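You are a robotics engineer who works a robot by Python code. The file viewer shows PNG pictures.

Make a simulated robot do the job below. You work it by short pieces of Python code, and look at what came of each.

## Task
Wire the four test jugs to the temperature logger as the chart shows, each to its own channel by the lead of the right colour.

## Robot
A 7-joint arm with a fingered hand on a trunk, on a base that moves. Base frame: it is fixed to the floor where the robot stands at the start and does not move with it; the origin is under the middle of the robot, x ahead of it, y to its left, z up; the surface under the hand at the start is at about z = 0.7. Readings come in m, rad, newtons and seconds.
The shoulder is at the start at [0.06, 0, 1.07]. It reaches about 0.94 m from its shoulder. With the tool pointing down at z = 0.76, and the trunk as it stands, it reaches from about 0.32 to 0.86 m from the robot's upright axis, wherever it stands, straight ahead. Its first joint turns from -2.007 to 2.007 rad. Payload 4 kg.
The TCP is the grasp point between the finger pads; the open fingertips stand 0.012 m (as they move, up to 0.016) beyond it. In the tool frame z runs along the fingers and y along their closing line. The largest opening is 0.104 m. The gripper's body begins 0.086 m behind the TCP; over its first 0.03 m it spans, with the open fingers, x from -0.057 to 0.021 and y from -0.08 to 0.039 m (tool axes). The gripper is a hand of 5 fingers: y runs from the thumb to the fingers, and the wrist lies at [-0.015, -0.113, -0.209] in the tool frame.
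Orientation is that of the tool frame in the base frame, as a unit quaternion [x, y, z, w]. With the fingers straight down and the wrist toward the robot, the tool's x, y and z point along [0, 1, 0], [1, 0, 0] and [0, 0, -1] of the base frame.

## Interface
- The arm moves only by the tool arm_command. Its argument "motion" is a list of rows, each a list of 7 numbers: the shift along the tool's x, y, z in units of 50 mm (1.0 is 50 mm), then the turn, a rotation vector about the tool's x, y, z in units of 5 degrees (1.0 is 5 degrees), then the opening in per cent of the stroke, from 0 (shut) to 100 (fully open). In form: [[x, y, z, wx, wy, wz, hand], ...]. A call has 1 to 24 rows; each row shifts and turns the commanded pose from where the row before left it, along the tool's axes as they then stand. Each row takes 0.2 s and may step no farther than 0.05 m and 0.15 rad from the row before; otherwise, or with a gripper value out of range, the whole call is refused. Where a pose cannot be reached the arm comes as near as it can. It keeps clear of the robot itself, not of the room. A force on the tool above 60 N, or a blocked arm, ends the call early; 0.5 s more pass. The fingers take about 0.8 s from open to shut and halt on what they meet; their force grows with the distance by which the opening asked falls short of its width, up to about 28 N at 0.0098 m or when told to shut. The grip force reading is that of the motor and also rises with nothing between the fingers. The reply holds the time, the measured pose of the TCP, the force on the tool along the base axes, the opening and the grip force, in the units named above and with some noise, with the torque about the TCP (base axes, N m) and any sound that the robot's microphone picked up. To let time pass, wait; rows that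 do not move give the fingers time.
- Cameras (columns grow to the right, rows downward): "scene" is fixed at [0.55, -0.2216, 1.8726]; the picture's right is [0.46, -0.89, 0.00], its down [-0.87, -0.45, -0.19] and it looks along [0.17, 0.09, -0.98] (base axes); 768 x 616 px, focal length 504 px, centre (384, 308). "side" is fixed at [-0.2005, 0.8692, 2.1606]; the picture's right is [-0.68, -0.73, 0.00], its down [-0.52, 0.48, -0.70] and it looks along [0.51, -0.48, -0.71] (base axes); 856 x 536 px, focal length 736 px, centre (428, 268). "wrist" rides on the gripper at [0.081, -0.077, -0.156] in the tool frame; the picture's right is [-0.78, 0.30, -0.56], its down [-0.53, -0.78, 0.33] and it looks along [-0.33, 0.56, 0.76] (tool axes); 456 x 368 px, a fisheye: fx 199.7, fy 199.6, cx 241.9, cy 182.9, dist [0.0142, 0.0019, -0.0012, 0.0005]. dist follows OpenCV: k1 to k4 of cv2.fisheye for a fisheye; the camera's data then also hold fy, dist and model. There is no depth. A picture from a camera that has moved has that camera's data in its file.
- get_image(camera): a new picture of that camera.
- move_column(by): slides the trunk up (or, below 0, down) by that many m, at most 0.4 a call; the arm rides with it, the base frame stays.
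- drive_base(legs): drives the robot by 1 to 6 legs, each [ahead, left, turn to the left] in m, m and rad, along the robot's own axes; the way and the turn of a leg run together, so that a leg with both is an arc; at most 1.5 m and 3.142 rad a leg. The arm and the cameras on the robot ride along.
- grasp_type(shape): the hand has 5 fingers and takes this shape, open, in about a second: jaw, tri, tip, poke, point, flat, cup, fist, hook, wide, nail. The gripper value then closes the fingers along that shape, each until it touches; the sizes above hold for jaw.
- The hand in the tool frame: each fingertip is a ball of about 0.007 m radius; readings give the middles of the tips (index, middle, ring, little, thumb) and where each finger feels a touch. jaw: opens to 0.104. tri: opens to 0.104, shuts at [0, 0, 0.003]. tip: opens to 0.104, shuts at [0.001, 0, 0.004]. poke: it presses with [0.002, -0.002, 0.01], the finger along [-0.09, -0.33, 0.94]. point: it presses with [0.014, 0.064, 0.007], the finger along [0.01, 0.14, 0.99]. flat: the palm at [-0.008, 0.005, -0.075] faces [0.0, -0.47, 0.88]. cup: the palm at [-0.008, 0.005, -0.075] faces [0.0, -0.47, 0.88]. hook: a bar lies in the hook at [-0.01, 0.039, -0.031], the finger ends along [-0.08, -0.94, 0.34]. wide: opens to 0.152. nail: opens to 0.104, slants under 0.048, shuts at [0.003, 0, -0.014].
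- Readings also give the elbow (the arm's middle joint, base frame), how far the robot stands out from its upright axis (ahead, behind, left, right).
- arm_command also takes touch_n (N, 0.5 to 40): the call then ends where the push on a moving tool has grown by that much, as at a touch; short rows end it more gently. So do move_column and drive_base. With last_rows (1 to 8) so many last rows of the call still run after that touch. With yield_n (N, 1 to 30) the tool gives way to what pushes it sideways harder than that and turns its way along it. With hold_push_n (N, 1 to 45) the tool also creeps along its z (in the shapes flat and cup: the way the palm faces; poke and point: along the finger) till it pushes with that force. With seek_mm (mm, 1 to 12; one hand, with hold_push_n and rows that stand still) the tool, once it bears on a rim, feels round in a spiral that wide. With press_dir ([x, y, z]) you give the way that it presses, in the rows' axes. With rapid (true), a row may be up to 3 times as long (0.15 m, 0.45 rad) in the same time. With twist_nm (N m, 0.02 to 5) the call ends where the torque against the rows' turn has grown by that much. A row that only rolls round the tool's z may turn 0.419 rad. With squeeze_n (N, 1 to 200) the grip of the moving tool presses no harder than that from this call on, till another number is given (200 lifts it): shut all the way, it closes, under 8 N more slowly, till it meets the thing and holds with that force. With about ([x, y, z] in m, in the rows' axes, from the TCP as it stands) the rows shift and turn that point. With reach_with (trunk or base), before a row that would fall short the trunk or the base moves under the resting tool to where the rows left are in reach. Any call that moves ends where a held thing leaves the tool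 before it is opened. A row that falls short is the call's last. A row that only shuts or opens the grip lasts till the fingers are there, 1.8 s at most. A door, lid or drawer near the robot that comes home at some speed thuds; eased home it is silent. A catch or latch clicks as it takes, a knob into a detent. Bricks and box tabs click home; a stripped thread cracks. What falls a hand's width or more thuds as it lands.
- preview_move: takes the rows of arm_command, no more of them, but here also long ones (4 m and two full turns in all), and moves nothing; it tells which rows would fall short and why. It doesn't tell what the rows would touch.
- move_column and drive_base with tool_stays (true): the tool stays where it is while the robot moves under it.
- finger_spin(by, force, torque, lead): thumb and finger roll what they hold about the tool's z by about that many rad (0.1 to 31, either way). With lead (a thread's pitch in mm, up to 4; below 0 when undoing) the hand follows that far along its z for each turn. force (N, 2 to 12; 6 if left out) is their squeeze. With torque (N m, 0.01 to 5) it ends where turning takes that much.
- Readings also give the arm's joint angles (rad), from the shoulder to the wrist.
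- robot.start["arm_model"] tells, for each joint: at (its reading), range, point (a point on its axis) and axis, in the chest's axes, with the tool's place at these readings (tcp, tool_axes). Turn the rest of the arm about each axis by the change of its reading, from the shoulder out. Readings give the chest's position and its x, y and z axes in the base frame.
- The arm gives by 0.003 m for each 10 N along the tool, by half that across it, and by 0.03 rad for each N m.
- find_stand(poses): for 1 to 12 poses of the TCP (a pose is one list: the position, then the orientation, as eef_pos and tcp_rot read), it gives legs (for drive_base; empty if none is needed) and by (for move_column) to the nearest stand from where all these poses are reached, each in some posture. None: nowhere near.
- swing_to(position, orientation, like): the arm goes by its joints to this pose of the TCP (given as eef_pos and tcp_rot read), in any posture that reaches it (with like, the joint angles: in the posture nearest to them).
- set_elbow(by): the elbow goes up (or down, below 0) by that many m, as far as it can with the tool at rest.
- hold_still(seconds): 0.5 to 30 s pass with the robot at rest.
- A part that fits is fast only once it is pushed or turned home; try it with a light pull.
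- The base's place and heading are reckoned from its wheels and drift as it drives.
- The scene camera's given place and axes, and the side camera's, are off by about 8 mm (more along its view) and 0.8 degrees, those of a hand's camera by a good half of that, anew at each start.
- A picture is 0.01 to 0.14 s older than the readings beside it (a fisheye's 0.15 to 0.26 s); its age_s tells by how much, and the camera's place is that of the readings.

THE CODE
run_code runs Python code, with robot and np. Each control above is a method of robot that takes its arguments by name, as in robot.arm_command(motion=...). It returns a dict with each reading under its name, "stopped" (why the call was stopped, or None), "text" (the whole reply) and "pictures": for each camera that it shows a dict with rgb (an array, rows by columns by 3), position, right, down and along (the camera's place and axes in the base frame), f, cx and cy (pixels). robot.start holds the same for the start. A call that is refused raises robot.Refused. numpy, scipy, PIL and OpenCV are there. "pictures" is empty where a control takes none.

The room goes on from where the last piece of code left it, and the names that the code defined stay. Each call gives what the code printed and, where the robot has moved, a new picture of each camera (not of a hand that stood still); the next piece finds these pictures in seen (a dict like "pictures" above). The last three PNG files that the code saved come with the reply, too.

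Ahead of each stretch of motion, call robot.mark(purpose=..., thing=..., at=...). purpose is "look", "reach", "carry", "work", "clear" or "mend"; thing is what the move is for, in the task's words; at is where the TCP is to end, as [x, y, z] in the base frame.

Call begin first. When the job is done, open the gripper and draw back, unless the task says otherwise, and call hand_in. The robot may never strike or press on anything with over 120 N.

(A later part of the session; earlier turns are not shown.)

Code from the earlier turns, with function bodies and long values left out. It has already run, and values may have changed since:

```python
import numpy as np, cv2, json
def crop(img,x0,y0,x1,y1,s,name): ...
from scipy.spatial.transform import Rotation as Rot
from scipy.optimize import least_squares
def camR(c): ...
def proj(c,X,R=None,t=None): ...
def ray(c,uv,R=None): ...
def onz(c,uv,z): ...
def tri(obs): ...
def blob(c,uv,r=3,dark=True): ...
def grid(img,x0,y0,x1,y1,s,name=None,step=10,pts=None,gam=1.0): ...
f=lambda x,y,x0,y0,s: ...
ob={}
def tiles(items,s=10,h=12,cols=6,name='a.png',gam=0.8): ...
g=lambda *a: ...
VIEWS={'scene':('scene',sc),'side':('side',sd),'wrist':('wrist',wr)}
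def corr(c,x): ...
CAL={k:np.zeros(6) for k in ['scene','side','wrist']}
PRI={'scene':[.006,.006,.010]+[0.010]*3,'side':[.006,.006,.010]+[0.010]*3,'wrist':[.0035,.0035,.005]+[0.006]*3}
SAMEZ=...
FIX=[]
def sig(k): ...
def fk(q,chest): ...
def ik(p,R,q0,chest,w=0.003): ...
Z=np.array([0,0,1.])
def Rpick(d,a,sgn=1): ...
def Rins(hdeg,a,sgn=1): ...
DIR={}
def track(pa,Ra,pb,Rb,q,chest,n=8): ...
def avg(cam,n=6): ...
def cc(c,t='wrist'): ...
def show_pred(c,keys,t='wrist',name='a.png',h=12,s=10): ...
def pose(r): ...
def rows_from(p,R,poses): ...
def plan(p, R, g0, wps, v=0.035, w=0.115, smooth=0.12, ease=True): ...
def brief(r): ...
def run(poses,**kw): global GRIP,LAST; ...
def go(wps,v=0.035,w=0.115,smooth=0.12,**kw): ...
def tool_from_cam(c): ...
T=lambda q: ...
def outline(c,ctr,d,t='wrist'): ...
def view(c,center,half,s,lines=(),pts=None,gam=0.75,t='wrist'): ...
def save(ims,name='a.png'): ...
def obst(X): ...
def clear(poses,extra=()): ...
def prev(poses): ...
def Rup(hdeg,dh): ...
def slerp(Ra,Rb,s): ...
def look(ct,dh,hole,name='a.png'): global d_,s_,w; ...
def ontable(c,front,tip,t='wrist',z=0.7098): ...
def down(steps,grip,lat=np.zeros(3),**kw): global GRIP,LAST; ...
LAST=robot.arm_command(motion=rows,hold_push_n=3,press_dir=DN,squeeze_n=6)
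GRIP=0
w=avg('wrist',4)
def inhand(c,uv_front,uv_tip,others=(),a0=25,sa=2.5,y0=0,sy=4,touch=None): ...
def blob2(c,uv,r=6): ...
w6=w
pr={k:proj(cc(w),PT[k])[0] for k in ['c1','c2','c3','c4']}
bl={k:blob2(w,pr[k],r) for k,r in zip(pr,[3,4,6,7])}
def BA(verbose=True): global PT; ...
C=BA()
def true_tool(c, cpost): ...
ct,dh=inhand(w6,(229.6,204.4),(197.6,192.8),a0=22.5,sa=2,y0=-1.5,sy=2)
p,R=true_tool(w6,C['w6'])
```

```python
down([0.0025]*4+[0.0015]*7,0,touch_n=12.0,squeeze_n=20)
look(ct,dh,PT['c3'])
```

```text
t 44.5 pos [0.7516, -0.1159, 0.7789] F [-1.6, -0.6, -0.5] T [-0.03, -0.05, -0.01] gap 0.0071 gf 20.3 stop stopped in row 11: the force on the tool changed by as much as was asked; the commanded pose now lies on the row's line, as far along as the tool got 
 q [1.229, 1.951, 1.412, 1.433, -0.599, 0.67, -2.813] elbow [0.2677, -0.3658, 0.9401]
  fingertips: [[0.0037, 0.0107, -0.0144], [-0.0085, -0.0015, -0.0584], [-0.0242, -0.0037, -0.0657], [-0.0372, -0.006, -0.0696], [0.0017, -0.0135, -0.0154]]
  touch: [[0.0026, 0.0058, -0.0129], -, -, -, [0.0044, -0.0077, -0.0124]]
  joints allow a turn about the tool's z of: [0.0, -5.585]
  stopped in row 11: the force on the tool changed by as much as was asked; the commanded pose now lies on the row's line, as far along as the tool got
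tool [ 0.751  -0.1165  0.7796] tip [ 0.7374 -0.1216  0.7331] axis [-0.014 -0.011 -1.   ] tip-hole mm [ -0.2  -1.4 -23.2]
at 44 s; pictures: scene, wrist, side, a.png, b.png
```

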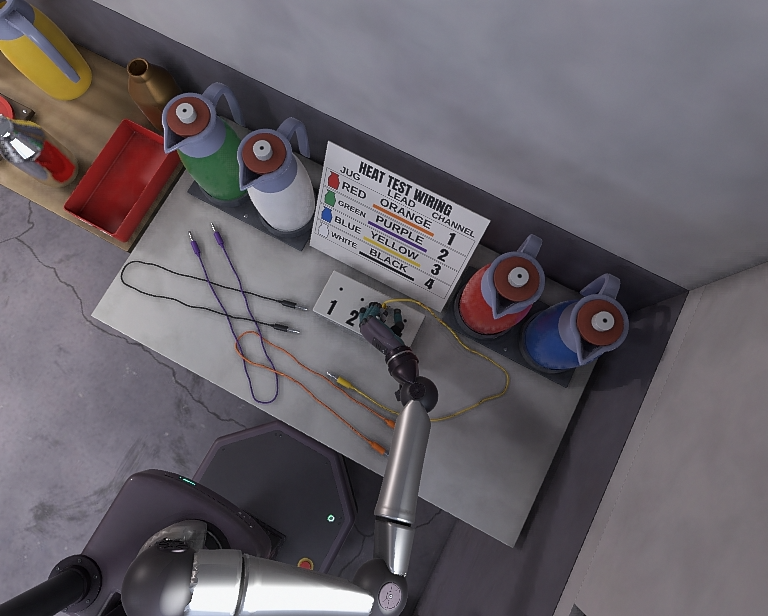

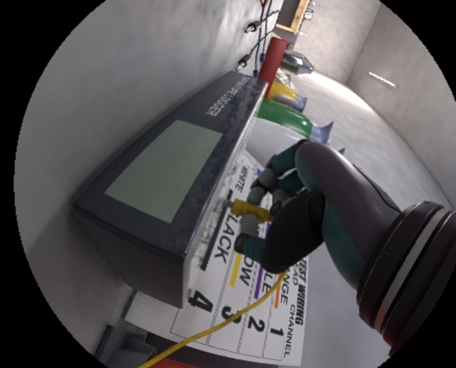

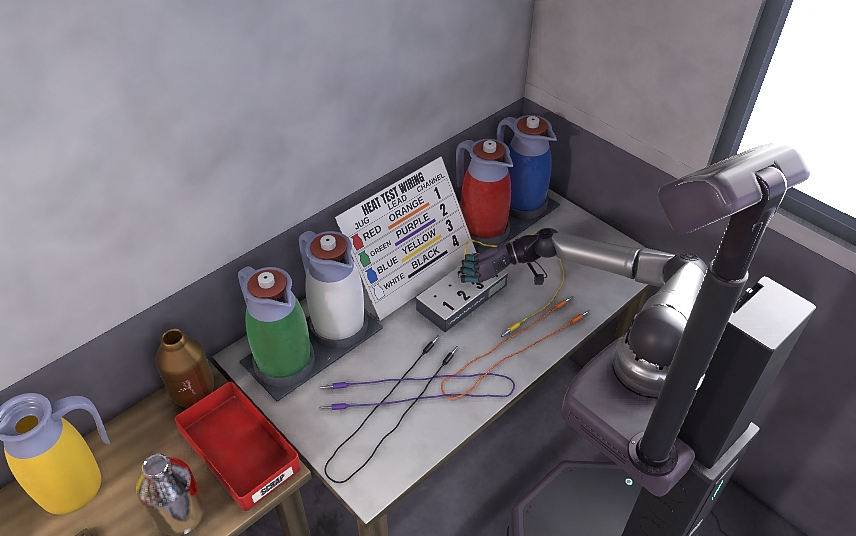

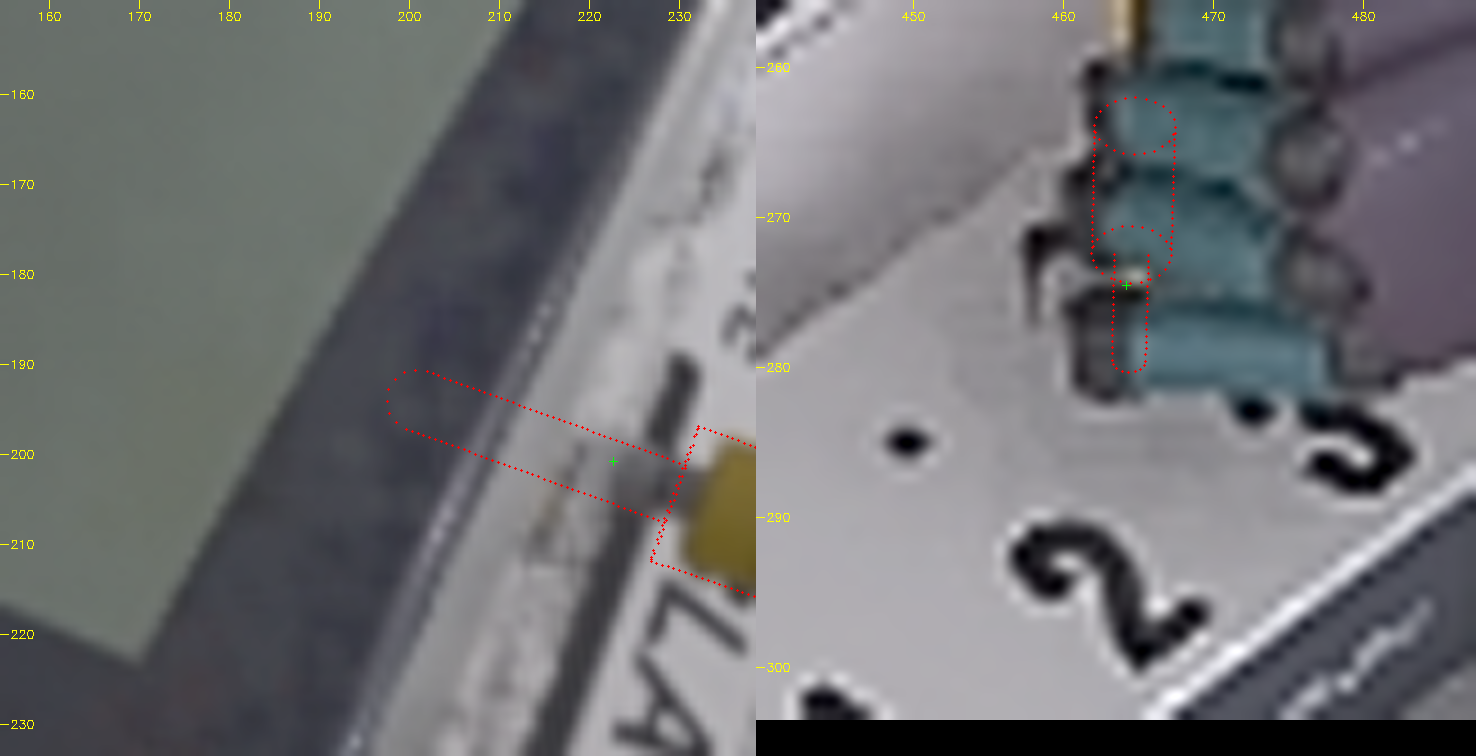

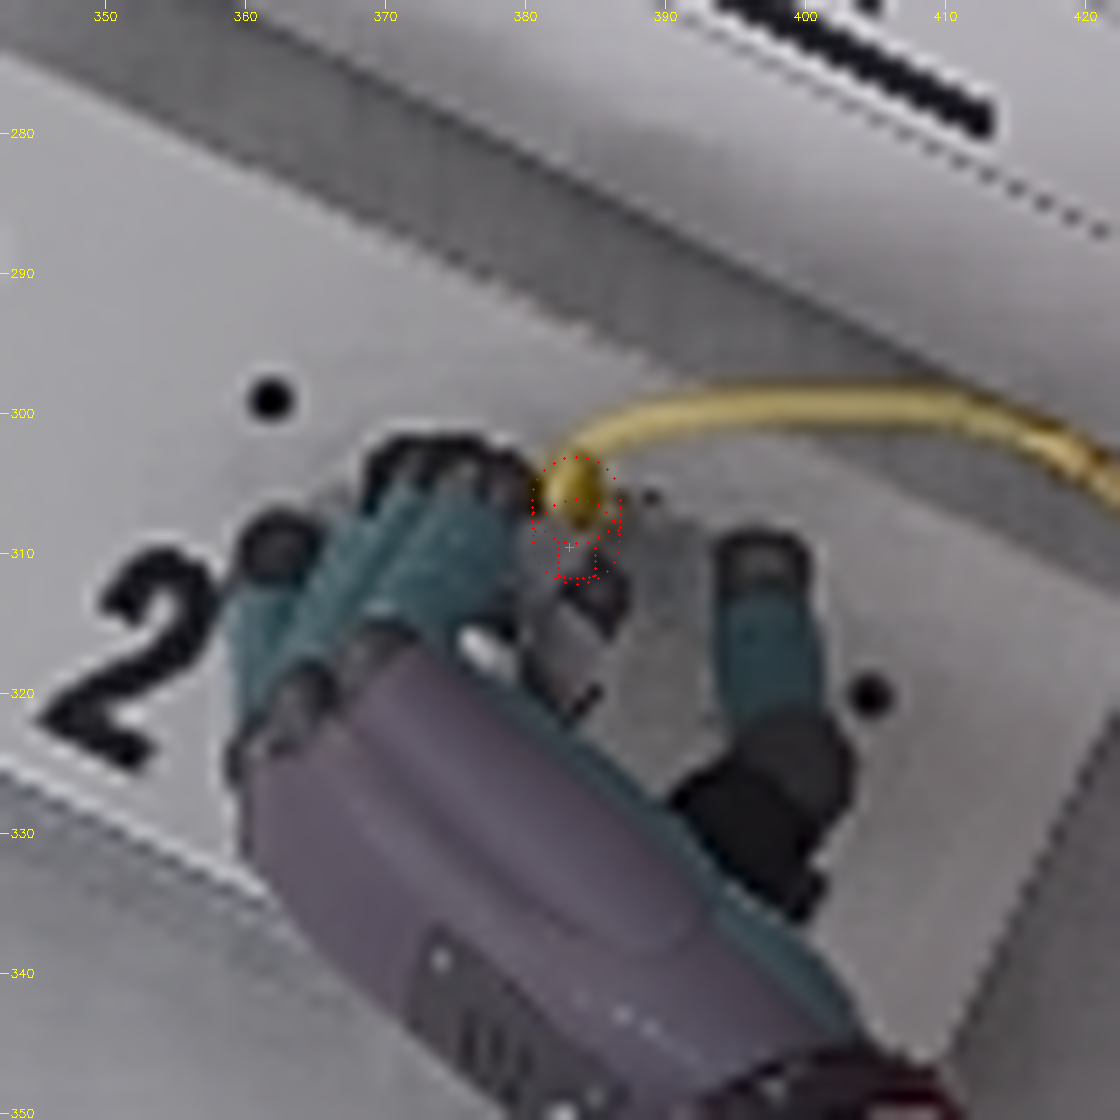

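```python
down([0.0]+[0.002]*3+[0.001]*8,0,touch_n=20.0,squeeze_n=28)
look(ct,dh,PT['c3'])
```

```text
t 47.1 pos [0.7501, -0.1165, 0.7703] F [-1.8, -1.7, 11.1] T [-0.1, 0.08, -0.01] gap 0.0066 gf 27.4 stop None 
 q [1.22, 1.962, 1.398, 1.41, -0.574, 0.672, -2.85] elbow [0.2692, -0.3636, 0.9364]
  fingertips: [[0.0034, 0.0098, -0.0147], [-0.0085, -0.0015, -0.0584], [-0.0242, -0.0037, -0.0657], [-0.0372, -0.006, -0.0696], [0.0023, -0.0115, -0.016]]
  touch: [[0.0035, 0.0053, -0.013], -, -, -, [0.0041, -0.008, -0.0133]]
  joints allow a turn about the tool's z of: [0.0, -1.571]
  heard: snap
tool [ 0.7511 -0.1151  0.7703] tip [ 0.7376 -0.1201  0.7238] axis [-0.013 -0.009 -1.   ] tip-hole mm [ -0.    0.  -32.5]
at 47 s; pictures: scene, wrist, side, a.png, b.png
```

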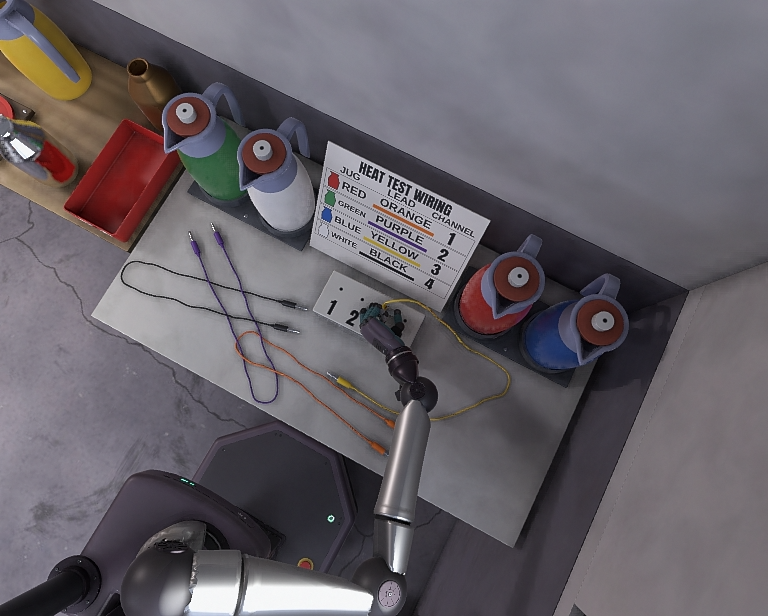

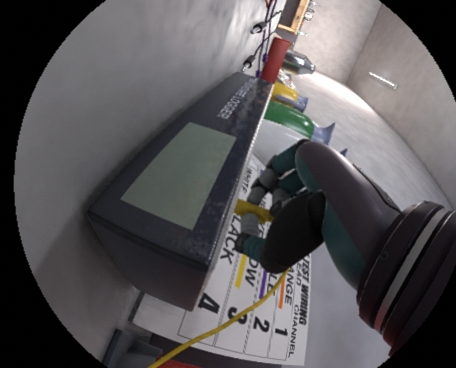

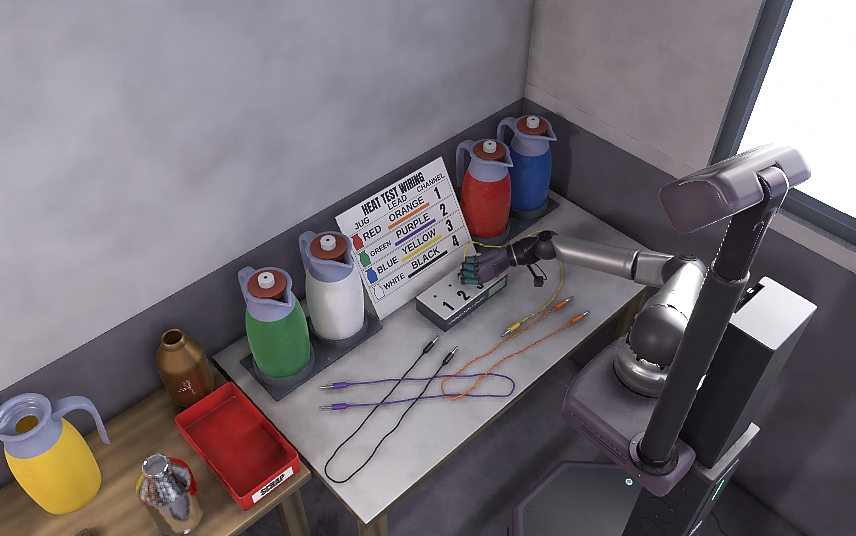

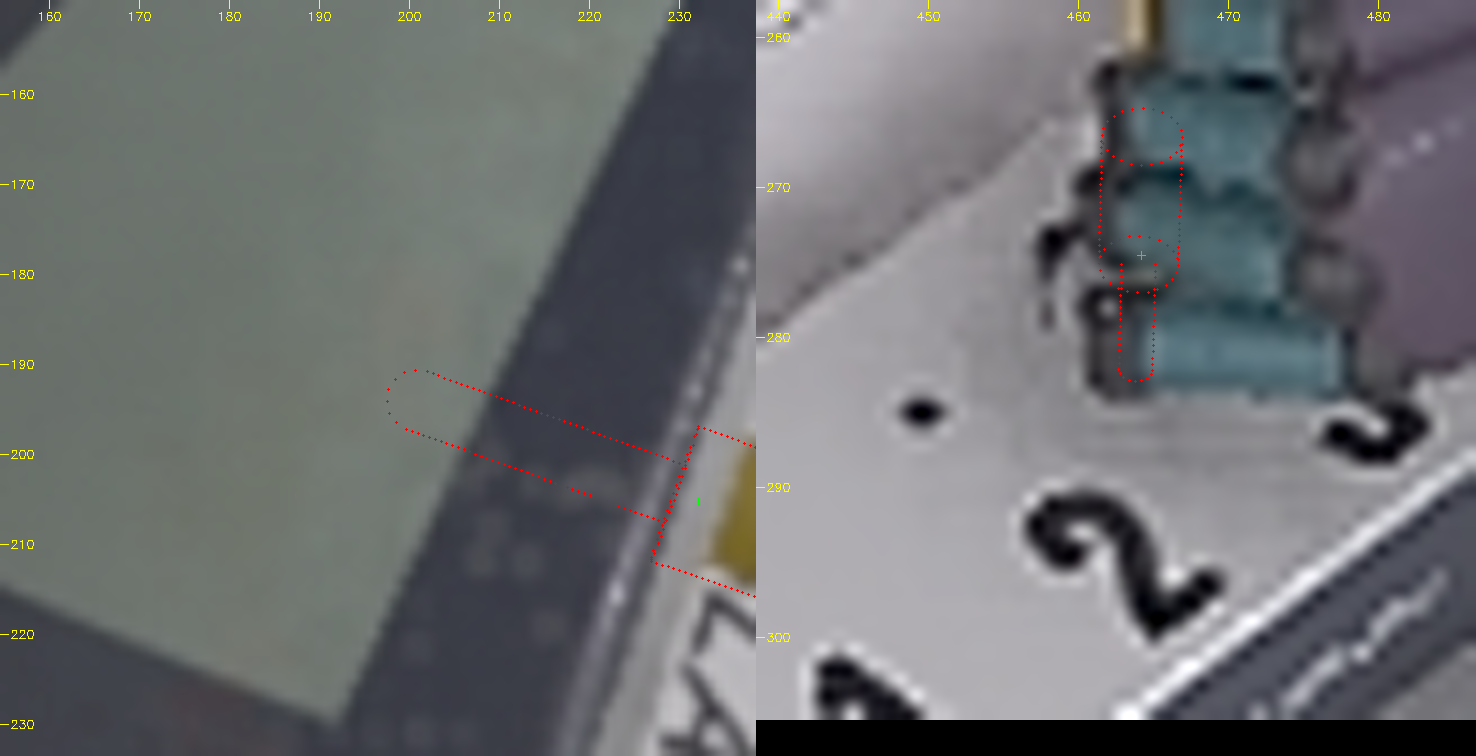

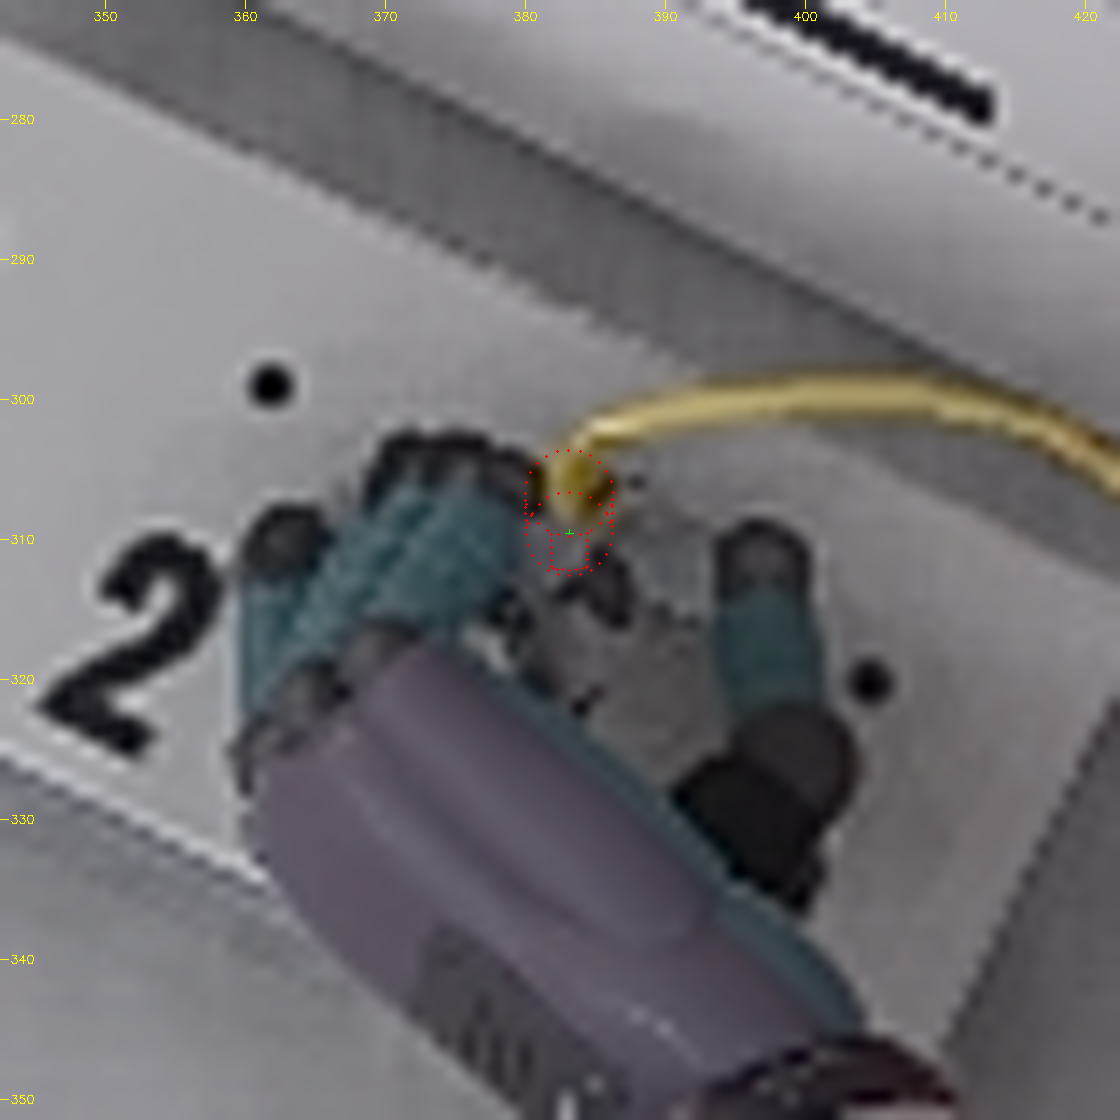

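```python
robot.mark(purpose="work",thing="yellow plug in channel 3, light pull",at=[0.751,-0.115,0.772])
down([-0.002,-0.0015,0,0,0],0)
```

```text
t 48.2 pos [0.7502, -0.1164, 0.7702] F [-3.3, -3.4, 5.4] T [-0.1, 0.02, 0.03] gap 0.0066 gf 28.1 stop None 
 q [1.222, 1.96, 1.398, 1.412, -0.574, 0.67, -2.848] elbow [0.2672, -0.3631, 0.9395]
  mean force: [-3.12, -2.43, 5.26]
  fingertips: [[0.0034, 0.0098, -0.0147], [-0.0085, -0.0015, -0.0584], [-0.0242, -0.0037, -0.0657], [-0.0372, -0.006, -0.0696], [0.0029, -0.0122, -0.0158]]
  touch: [[0.0034, 0.0059, -0.0137], -, -, -, [0.0043, -0.0065, -0.0133]]
  joints allow a turn about the tool's z of: [0.0, -1.571]
at 48 s; pictures: scene, wrist, side
```

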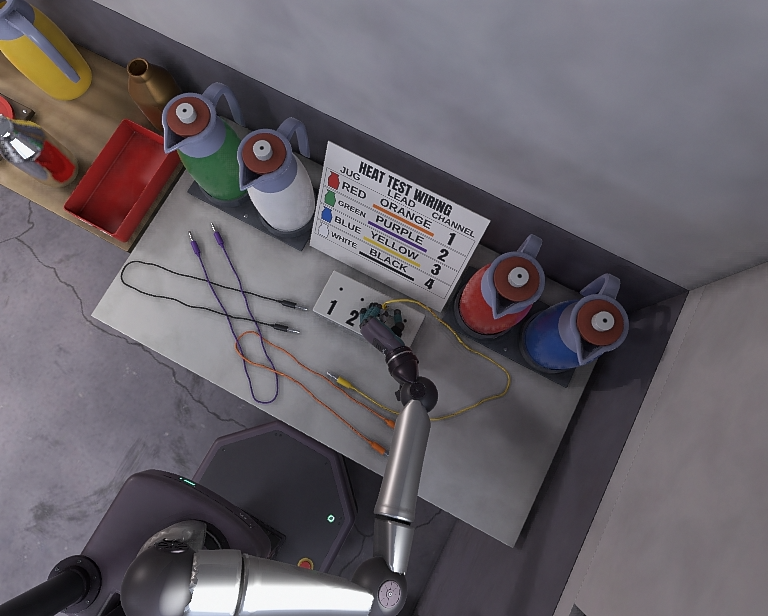

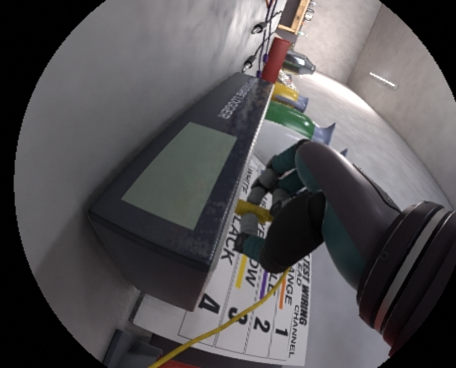

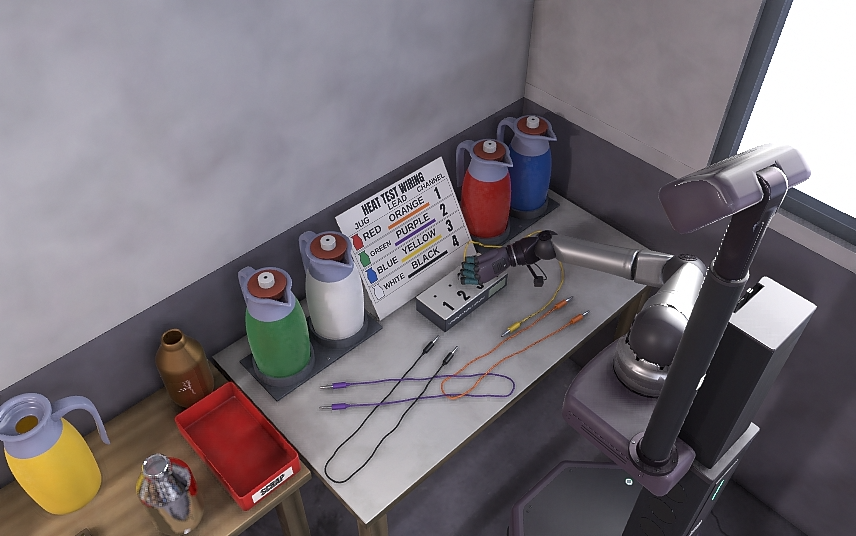

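```python
down([-0.003,-0.002,0,0],0)
```

```text
t 49.1 pos [0.7508, -0.1157, 0.7714] F [-3.4, -2.5, -4.2] T [-0.1, -0.11, 0.04] gap 0.0062 gf 28.6 stop None 
 q [1.225, 1.967, 1.414, 1.419, -0.606, 0.675, -2.824] elbow [0.2693, -0.3641, 0.9361]
  mean force: [-3.12, -2.19, -3.44]
  fingertips: [[0.0029, 0.0089, -0.0141], [-0.0085, -0.0015, -0.0584], [-0.0242, -0.0037, -0.0657], [-0.0372, -0.006, -0.0696], [0.0044, -0.0121, -0.0153]]
  touch: [[0.0023, 0.0063, -0.0131], -, -, -, [0.0049, -0.0086, -0.0135]]
  joints allow a turn about the tool's z of: [0.0, -5.585]
at 49 s; pictures: scene, wrist, side
```

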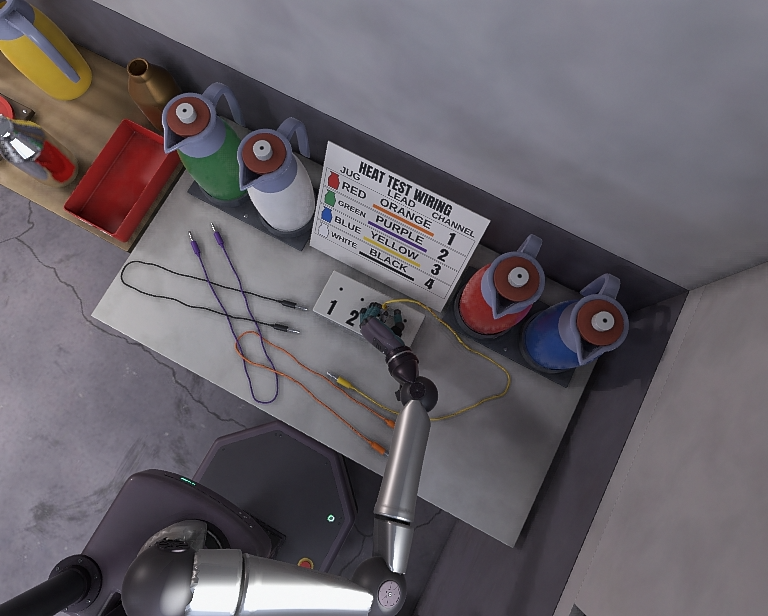

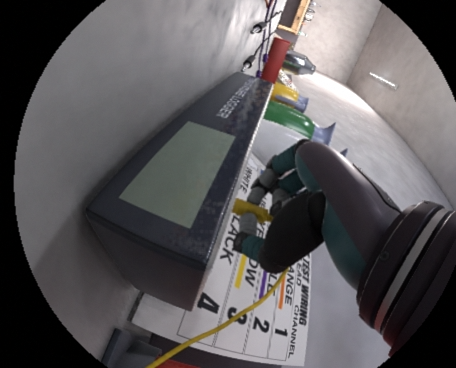

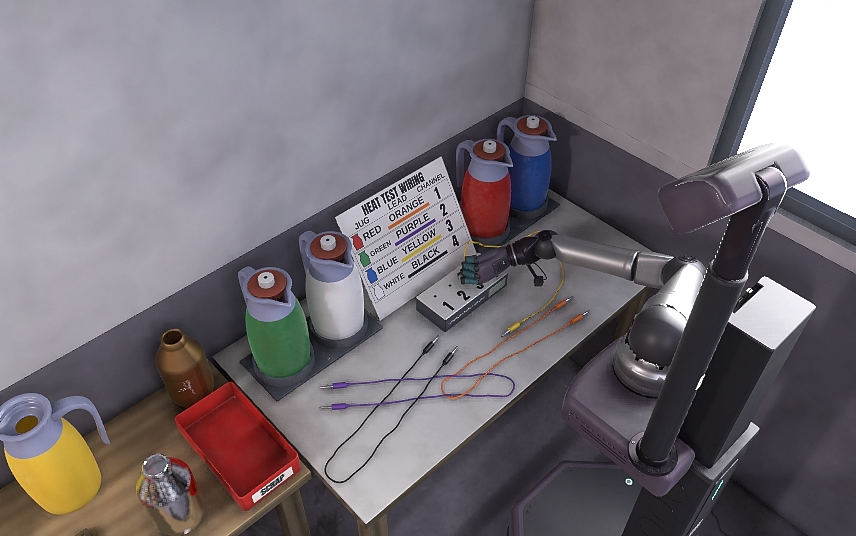

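```python
def Rgrab(d,a=25,roll=-3):
    R=Rpick(d,a); dd=np.array([d[0],d[1],0.]); dd/=np.linalg.norm(dd)
    return Rot.from_rotvec(dd*np.radians(roll)).as_matrix()@R
NP=np.array([0.0026,-0.0012,-0.0142])
def grab_pose(c,d,back=0.005):
    R=Rgrab(d); p=np.array(c)-np.array(d)*back-R@NP; p[2]=0.694; return p,R
def back_dir(R):
    h=R[:,2].copy(); h[2]=0; return -h/np.linalg.norm(h)
pg,Rg=grab_pose(PT['pA'],DIR['pA'])
p,R=pose(LAST); b=back_dir(R)
P_=plan(p,R,28,[(p+b*0.04+[0,0,0.012],R,28),(p+b*0.08+[0,0.03,0.075],slerp(R,Rg,0.12),28),(np.array([0.66,0.2,0.85]),slerp(R,Rg,0.7),26),(pg+[-0.005,-0.01,0.085],Rg,23),(pg+[0,0,0.045],Rg,22)],v=0.035,w=0.125,smooth=0.04)
clear(P_[2:]); prev(P_); print(np.degrees(Rot.from_matrix(Rg@R.T).magnitude()))
grid(seen['wrist']['rgb'],200,0,300,80,10,'a.png')
```

```text
rows 23 near: {}
every row is in reach
149.37214927721715
at 49 s; pictures: scene, wrist, side, a.png
```

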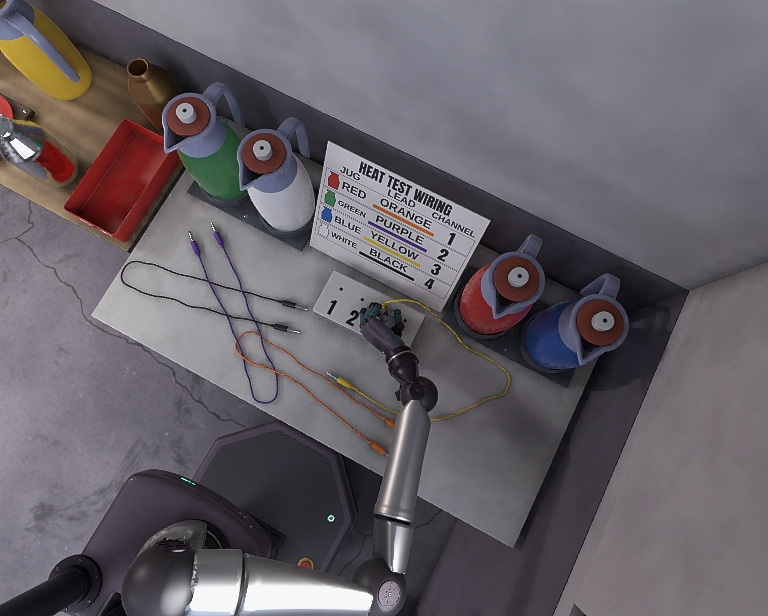

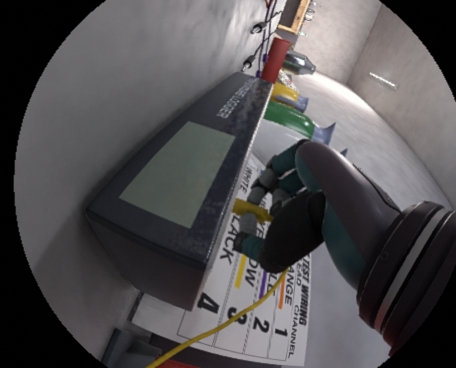

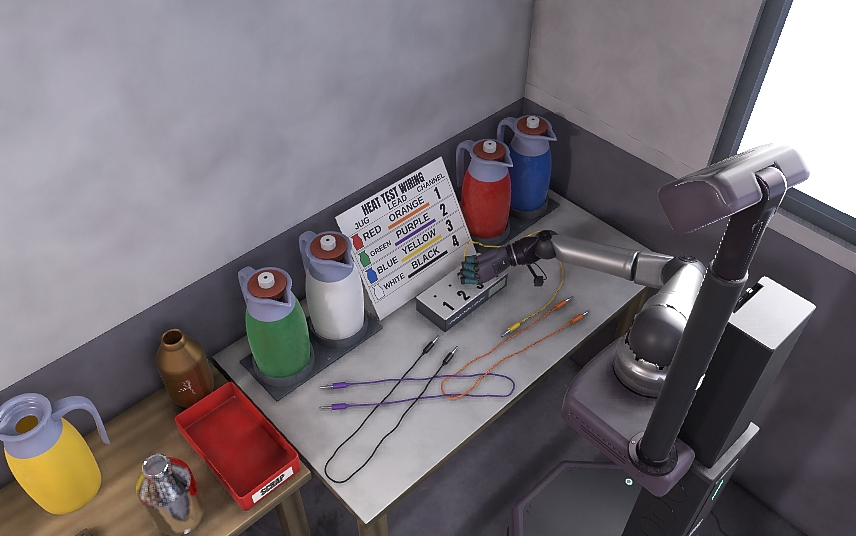

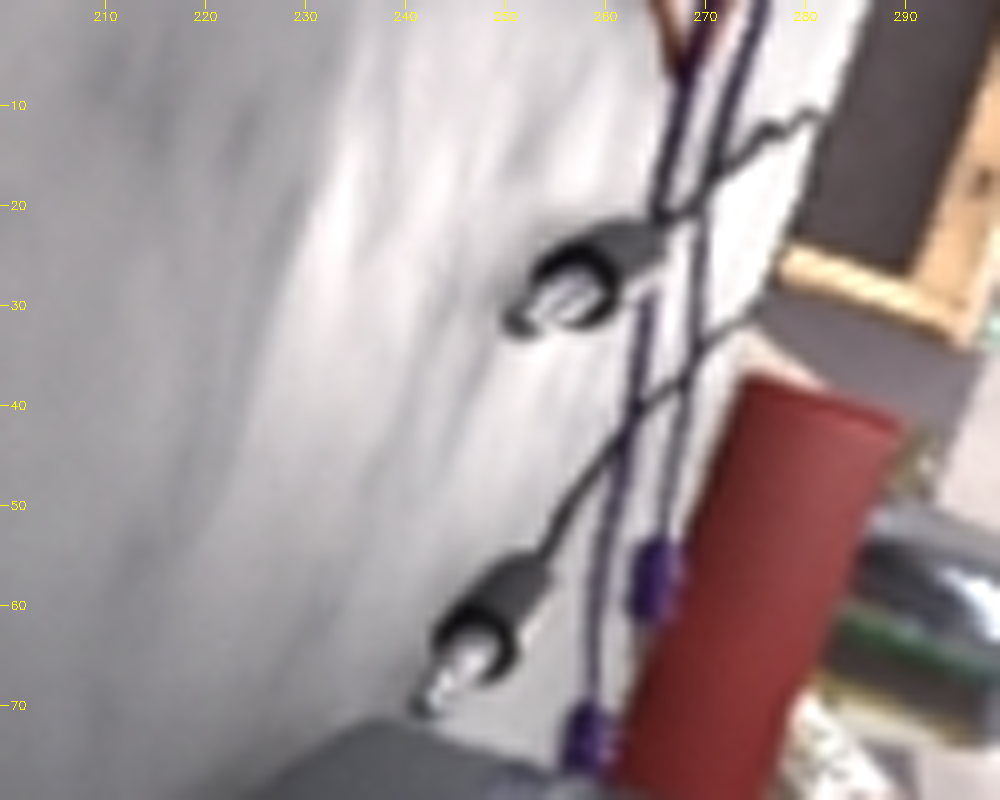

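```python
def release(op=28,back=0.04,up=0.012,what='plug'):
    global LAST,GRIP
    p,R=pose(LAST); b=back_dir(R); e=p+b*back+[0,0,up]
    robot.mark(purpose="clear",thing=what,at=[float(x) for x in e])
    run([(p,R,op),(p+b*back*0.2,R,op),(p+b*back*0.55+[0,0,up*0.3],R,op),(e,R,op)])
release(what="yellow plug in channel 3")
w7=avg('wrist',4)
p,R=pose(LAST)
P_=plan(p,R,28,[(p+b*0.04+[0,0.03,0.065],slerp(R,Rg,0.12),28),(np.array([0.66,0.2,0.85]),slerp(R,Rg,0.7),26),(pg+[-0.005,-0.01,0.085],Rg,23),(pg+[0,0,0.045],Rg,22)],v=0.04,w=0.135,smooth=0.06)
robot.mark(purpose="reach",thing="purple lead's plug",at=[float(x) for x in pg])
run(P_)
w=avg('wrist',4)
save([view(w7,PT['c3']+[0,0,0.015],40,9,outline(w7,PT['c3']+[0,0,0.016],-Z)),view(w,PT['pA']+DIR['pA']*0.012,40,9,outline(w,PT['pA'],DIR['pA']))])
```

```text
t 52.0 pos [0.711, -0.1262, 0.7835] F [-0.6, 0.6, 0.2] T [0.0, 0.0, -0.02] gap 0.0302 gf 0.0 stop None 
 q [1.351, 1.937, 1.37, 1.553, -0.614, 0.665, -2.803] elbow [0.2312, -0.3789, 0.9442]
  fingertips: [[0.0025, 0.0216, -0.0137], [-0.0083, -0.0047, -0.0465], [-0.0248, -0.0071, -0.0563], [-0.0363, -0.0081, -0.0615], [0.0017, -0.0216, -0.0155]]
  joints allow a turn about the tool's z of: [0.0, -5.061]
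 rows 4 err mm [-1.3  0.3  0.1] deg [ 0.15  0.12 -0.02]
t 57.6 pos [0.7114, 0.3231, 0.7395] F [-0.2, -0.3, -0.6] T [0.0, -0.03, -0.04] gap 0.0233 gf 0.1 stop None 
 q [-0.08, 1.997, 1.67, 1.295, 0.321, -1.482, -1.0] elbow [0.4764, -0.0363, 0.9284]
  fingertips: [[0.002, 0.0193, -0.0131], [-0.0093, -0.0044, -0.0474], [-0.0253, -0.0076, -0.0546], [-0.0363, -0.0081, -0.0615], [0.0019, -0.0193, -0.0147]]
  joints allow a turn about the tool's z of: [2.967, -4.189]
 rows 22 err mm [1.6 0.9 0.5] deg [-0.35 -0.28  0.36]
at 58 s; pictures: scene, wrist, side, a.png
```

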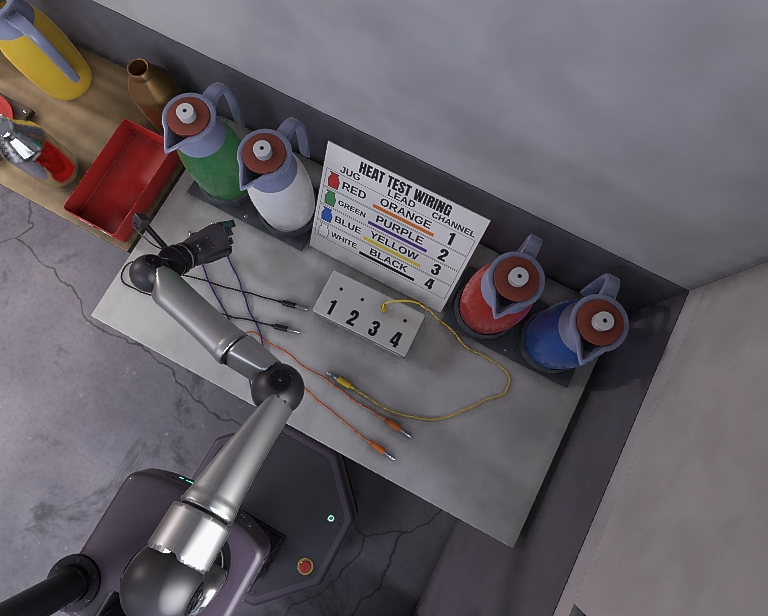

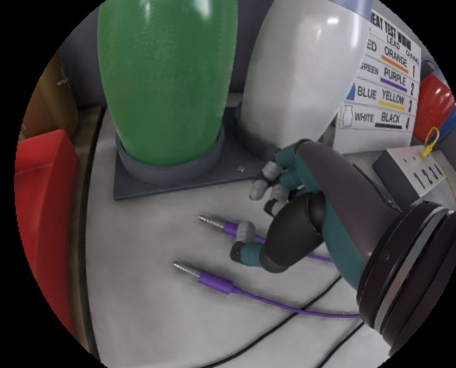

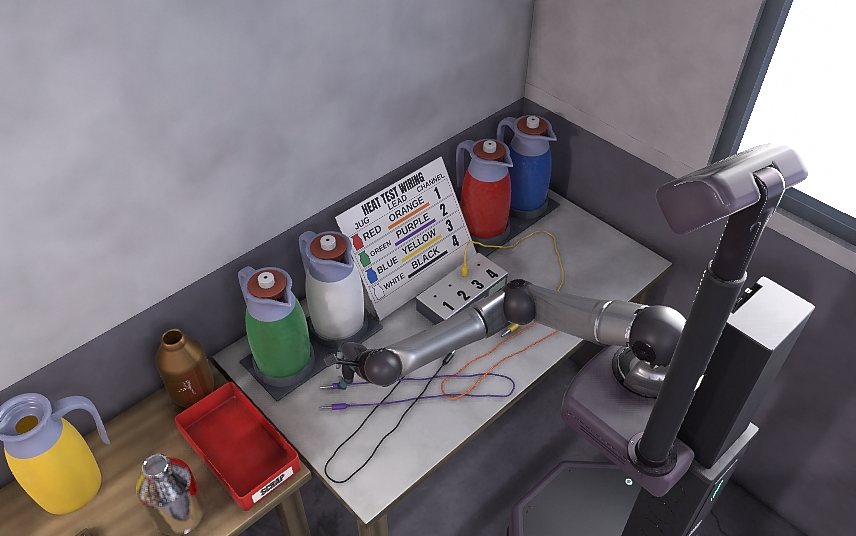

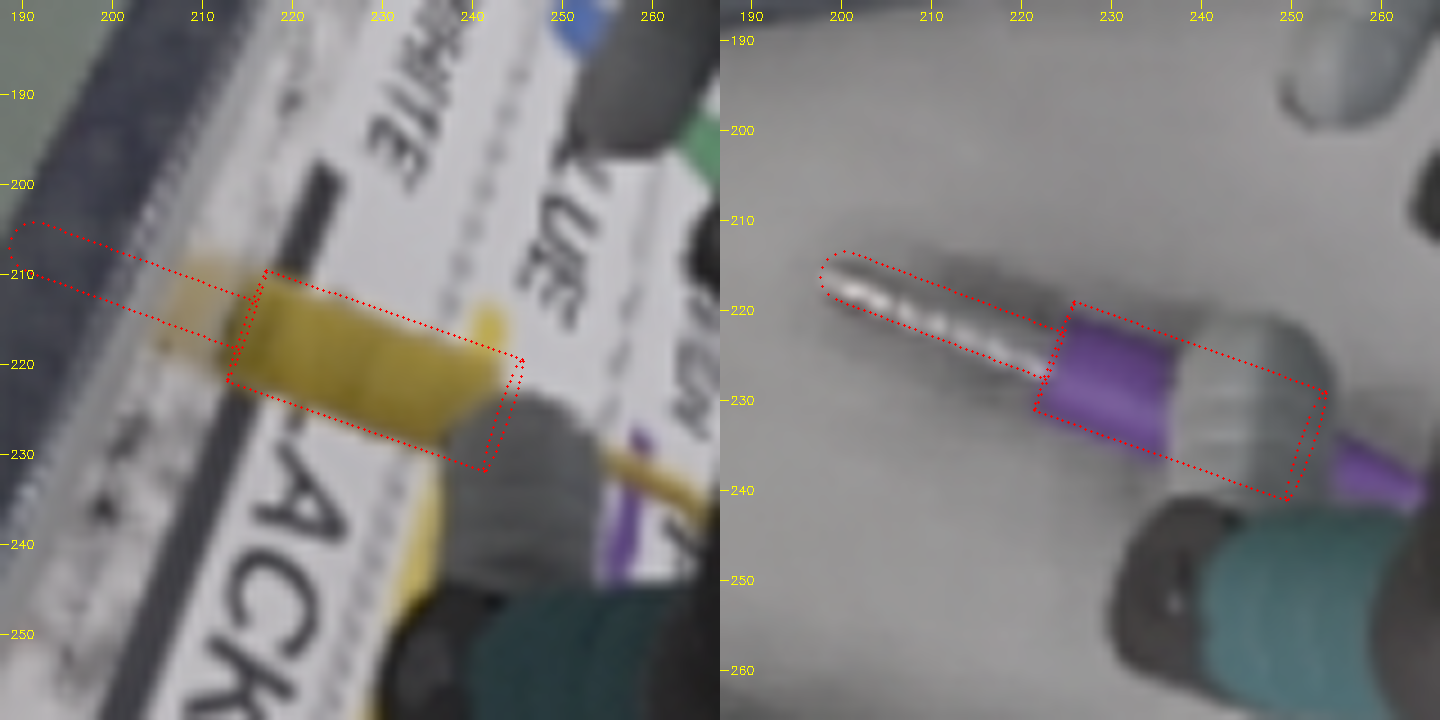

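```python
def land(c,d,cam,op=22,back=0.005):
    # from the hover down to the table, relative to the pose that goes with the picture
    global LAST,GRIP
    pg,Rg=grab_pose(c,d,back); pc,Rc=tool_from_cam(cam); pm,Rm=pose(LAST)
    off=pm-pc; off[2]*=0.5; tgt=pg+off; Rt=Rg@Rc.T@Rm
    print('shift mm',np.round((pg-pc)*1000,1))
    H=pm[2]-tgt[2]-0.005; n=max(3,int(np.ceil(H/0.012))); fr=np.sin(np.linspace(0,np.pi/2,n+1)[1:])*0.5+np.linspace(0,1,n+1)[1:]*0.5
    ps=[(np.array([*(pm[:2]+(tgt[:2]-pm[:2])*min(1,2*f_)),pm[2]-H*f_]),slerp(Rm,Rt,min(1,2*f_)),op) for f_ in fr]
    rows=rows_from(pm,Rm,ps); LAST=robot.arm_command(motion=rows); GRIP=op; brief(LAST)
    down([0.002]*2+[0.001]*6,op,touch_n=2.5)
def pinch():
    global LAST,GRIP
    p,R=pose(LAST); DN=[float(x) for x in R.T@-Z]
    LAST=robot.arm_command(motion=[[0,0,0,0,0,0,float(GRIP)],[0,0,0,0,0,0,0],[0,0,0,0,0,0,0],[0,0,0,0,0,0,0]],hold_push_n=3,press_dir=DN,squeeze_n=6); GRIP=0; brief(LAST)
cy,dy=ontable(w,(223.2,226.0),(197.8,215.8),z=0.7085)
land(cy,dy,w)
wl=avg('wrist',3)
if abs(LAST['eef_pos'][2]-0.694)<0.003:
    pinch()
    wp=avg('wrist',3)
    robot.mark(purpose="carry",thing="purple lead's plug to channel 2",at=[0.747,-0.07,0.772])
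    down([-0.004,-0.008,-0.008],0)
    down([-0.008,-0.008,-0.008],0,squeeze_n=14)
w=avg('wrist',4); d_=avg('side',4); s_=avg('scene',4); p,R=tool_from_cam(w); c=p+R@ct; d=R@dh
save([view(wl,cy+dy*.012,42,8,outline(wl,cy,dy)),view(w,c+d*.015,42,8,outline(w,c,d))])
save([view(d_,c+d*.015,20,16,outline(d_,c,d,'side'),t='side'),view(s_,c+d*.015,20,16,outline(s_,c,d,'scene'),t='scene')],'b.png')
```

```text
ctr [0.7079 0.3253 0.7085] dir [0.583 0.813 0.   ] pin 0.0298
shift mm [ -2.8   0.2 -45.7]
t 58.9 pos [0.7081, 0.3234, 0.7] F [0.2, 0.2, 0.5] T [0.01, 0.02, 0.02] gap 0.0233 gf 0.0 stop None 
 q [-0.101, 2.005, 1.583, 1.234, 0.339, -1.428, -0.901] elbow [0.4765, -0.0315, 0.923]
  fingertips: [[0.002, 0.0193, -0.0131], [-0.0093, -0.0044, -0.0474], [-0.0253, -0.0076, -0.0546], [-0.0363, -0.0081, -0.0615], [0.0019, -0.0193, -0.0147]]
  joints allow a turn about the tool's z of: [0.0, -4.014]
t 60.4 pos [0.7087, 0.3243, 0.6954] F [0.0, 0.5, 0.6] T [0.01, 0.01, -0.02] gap 0.0235 gf 0.1 stop stopped in row 5: the force on the tool changed by as much as was asked; the commanded pose now lies on the row's line, as far along as the tool got 
 q [-0.105, 2.009, 1.578, 1.227, 0.337, -1.421, -0.895] elbow [0.4734, -0.0281, 0.9228]
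  fingertips: [[0.002, 0.0193, -0.0131], [-0.0093, -0.0044, -0.0474], [-0.0253, -0.0076, -0.0546], [-0.0363, -0.0081, -0.0615], [0.0019, -0.0189, -0.0149]]
  touch: [-, -, -, -, [-0.0019, -0.0224, -0.0069]]
  joints allow a turn about the tool's z of: [0.0, -4.014]
  stopped in row 5: the force on the tool changed by as much as was asked; the commanded pose now lies on the row's line, as far along as the tool got
t 62.9 pos [0.7093, 0.3234, 0.6937] F [-1.1, 1.0, 4.9] T [0.03, 0.01, -0.01] gap 0.0082 gf 6.0 stop None 
 q [-0.105, 2.009, 1.576, 1.222, 0.337, -1.415, -0.895] elbow [0.4705, -0.026, 0.9216]
  mean force: [-0.05, -0.09, 1.79]
  fingertips: [[0.0046, 0.0098, -0.0127], [-0.008, -0.0028, -0.057], [-0.0241, -0.005, -0.0638], [-0.0371, -0.0059, -0.0687], [0.0027, -0.0137, -0.015]]
  touch: [[0.004, 0.0059, -0.0128], -, -, -, [0.0031, -0.0089, -0.0127]]
  joints allow a turn about the tool's z of: [0.0, -4.014]
t 64.0 pos [0.7088, 0.3239, 0.7118] F [-0.6, 0.6, 0.2] T [0.01, 0.0, -0.04] gap 0.0095 gf 3.0 stop None 
 q [-0.096, 1.983, 1.585, 1.253, 0.36, -1.445, -0.906] elbow [0.4761, -0.0318, 0.9304]
  fingertips: [[0.0033, 0.0101, -0.0143], [-0.0084, -0.004, -0.0552], [-0.0251, -0.0062, -0.062], [-0.037, -0.007, -0.0678], [0.0024, -0.0144, -0.0148]]
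  touch: [[0.0036, 0.0048, -0.0129], -, -, -, [0.0022, -0.01, -0.0142]]
  joints allow a turn about the tool's z of: [2.793, -4.189]
t 65.3 pos [0.7092, 0.3231, 0.7359] F [0.4, -0.7, -0.8] T [-0.01, 0.01, 0.0] gap 0.0069 gf 6.4 stop None 
 q [-0.089, 1.946, 1.599, 1.286, 0.391, -1.48, -0.922] elbow [0.4806, -0.033, 0.9431]
  fingertips: [[0.0038, 0.0106, -0.013], [-0.0079, -0.002, -0.0584], [-0.0258, -0.0042, -0.0648], [-0.0373, -0.0063, -0.0701], [0.0028, -0.0147, -0.0153]]
  touch: [[0.0036, 0.0046, -0.0128], -, -, -, [0.0023, -0.0078, -0.013]]
  joints allow a turn about the tool's z of: [2.793, -4.189]
at 65 s; pictures: scene, wrist, side, a.png, b.png
```

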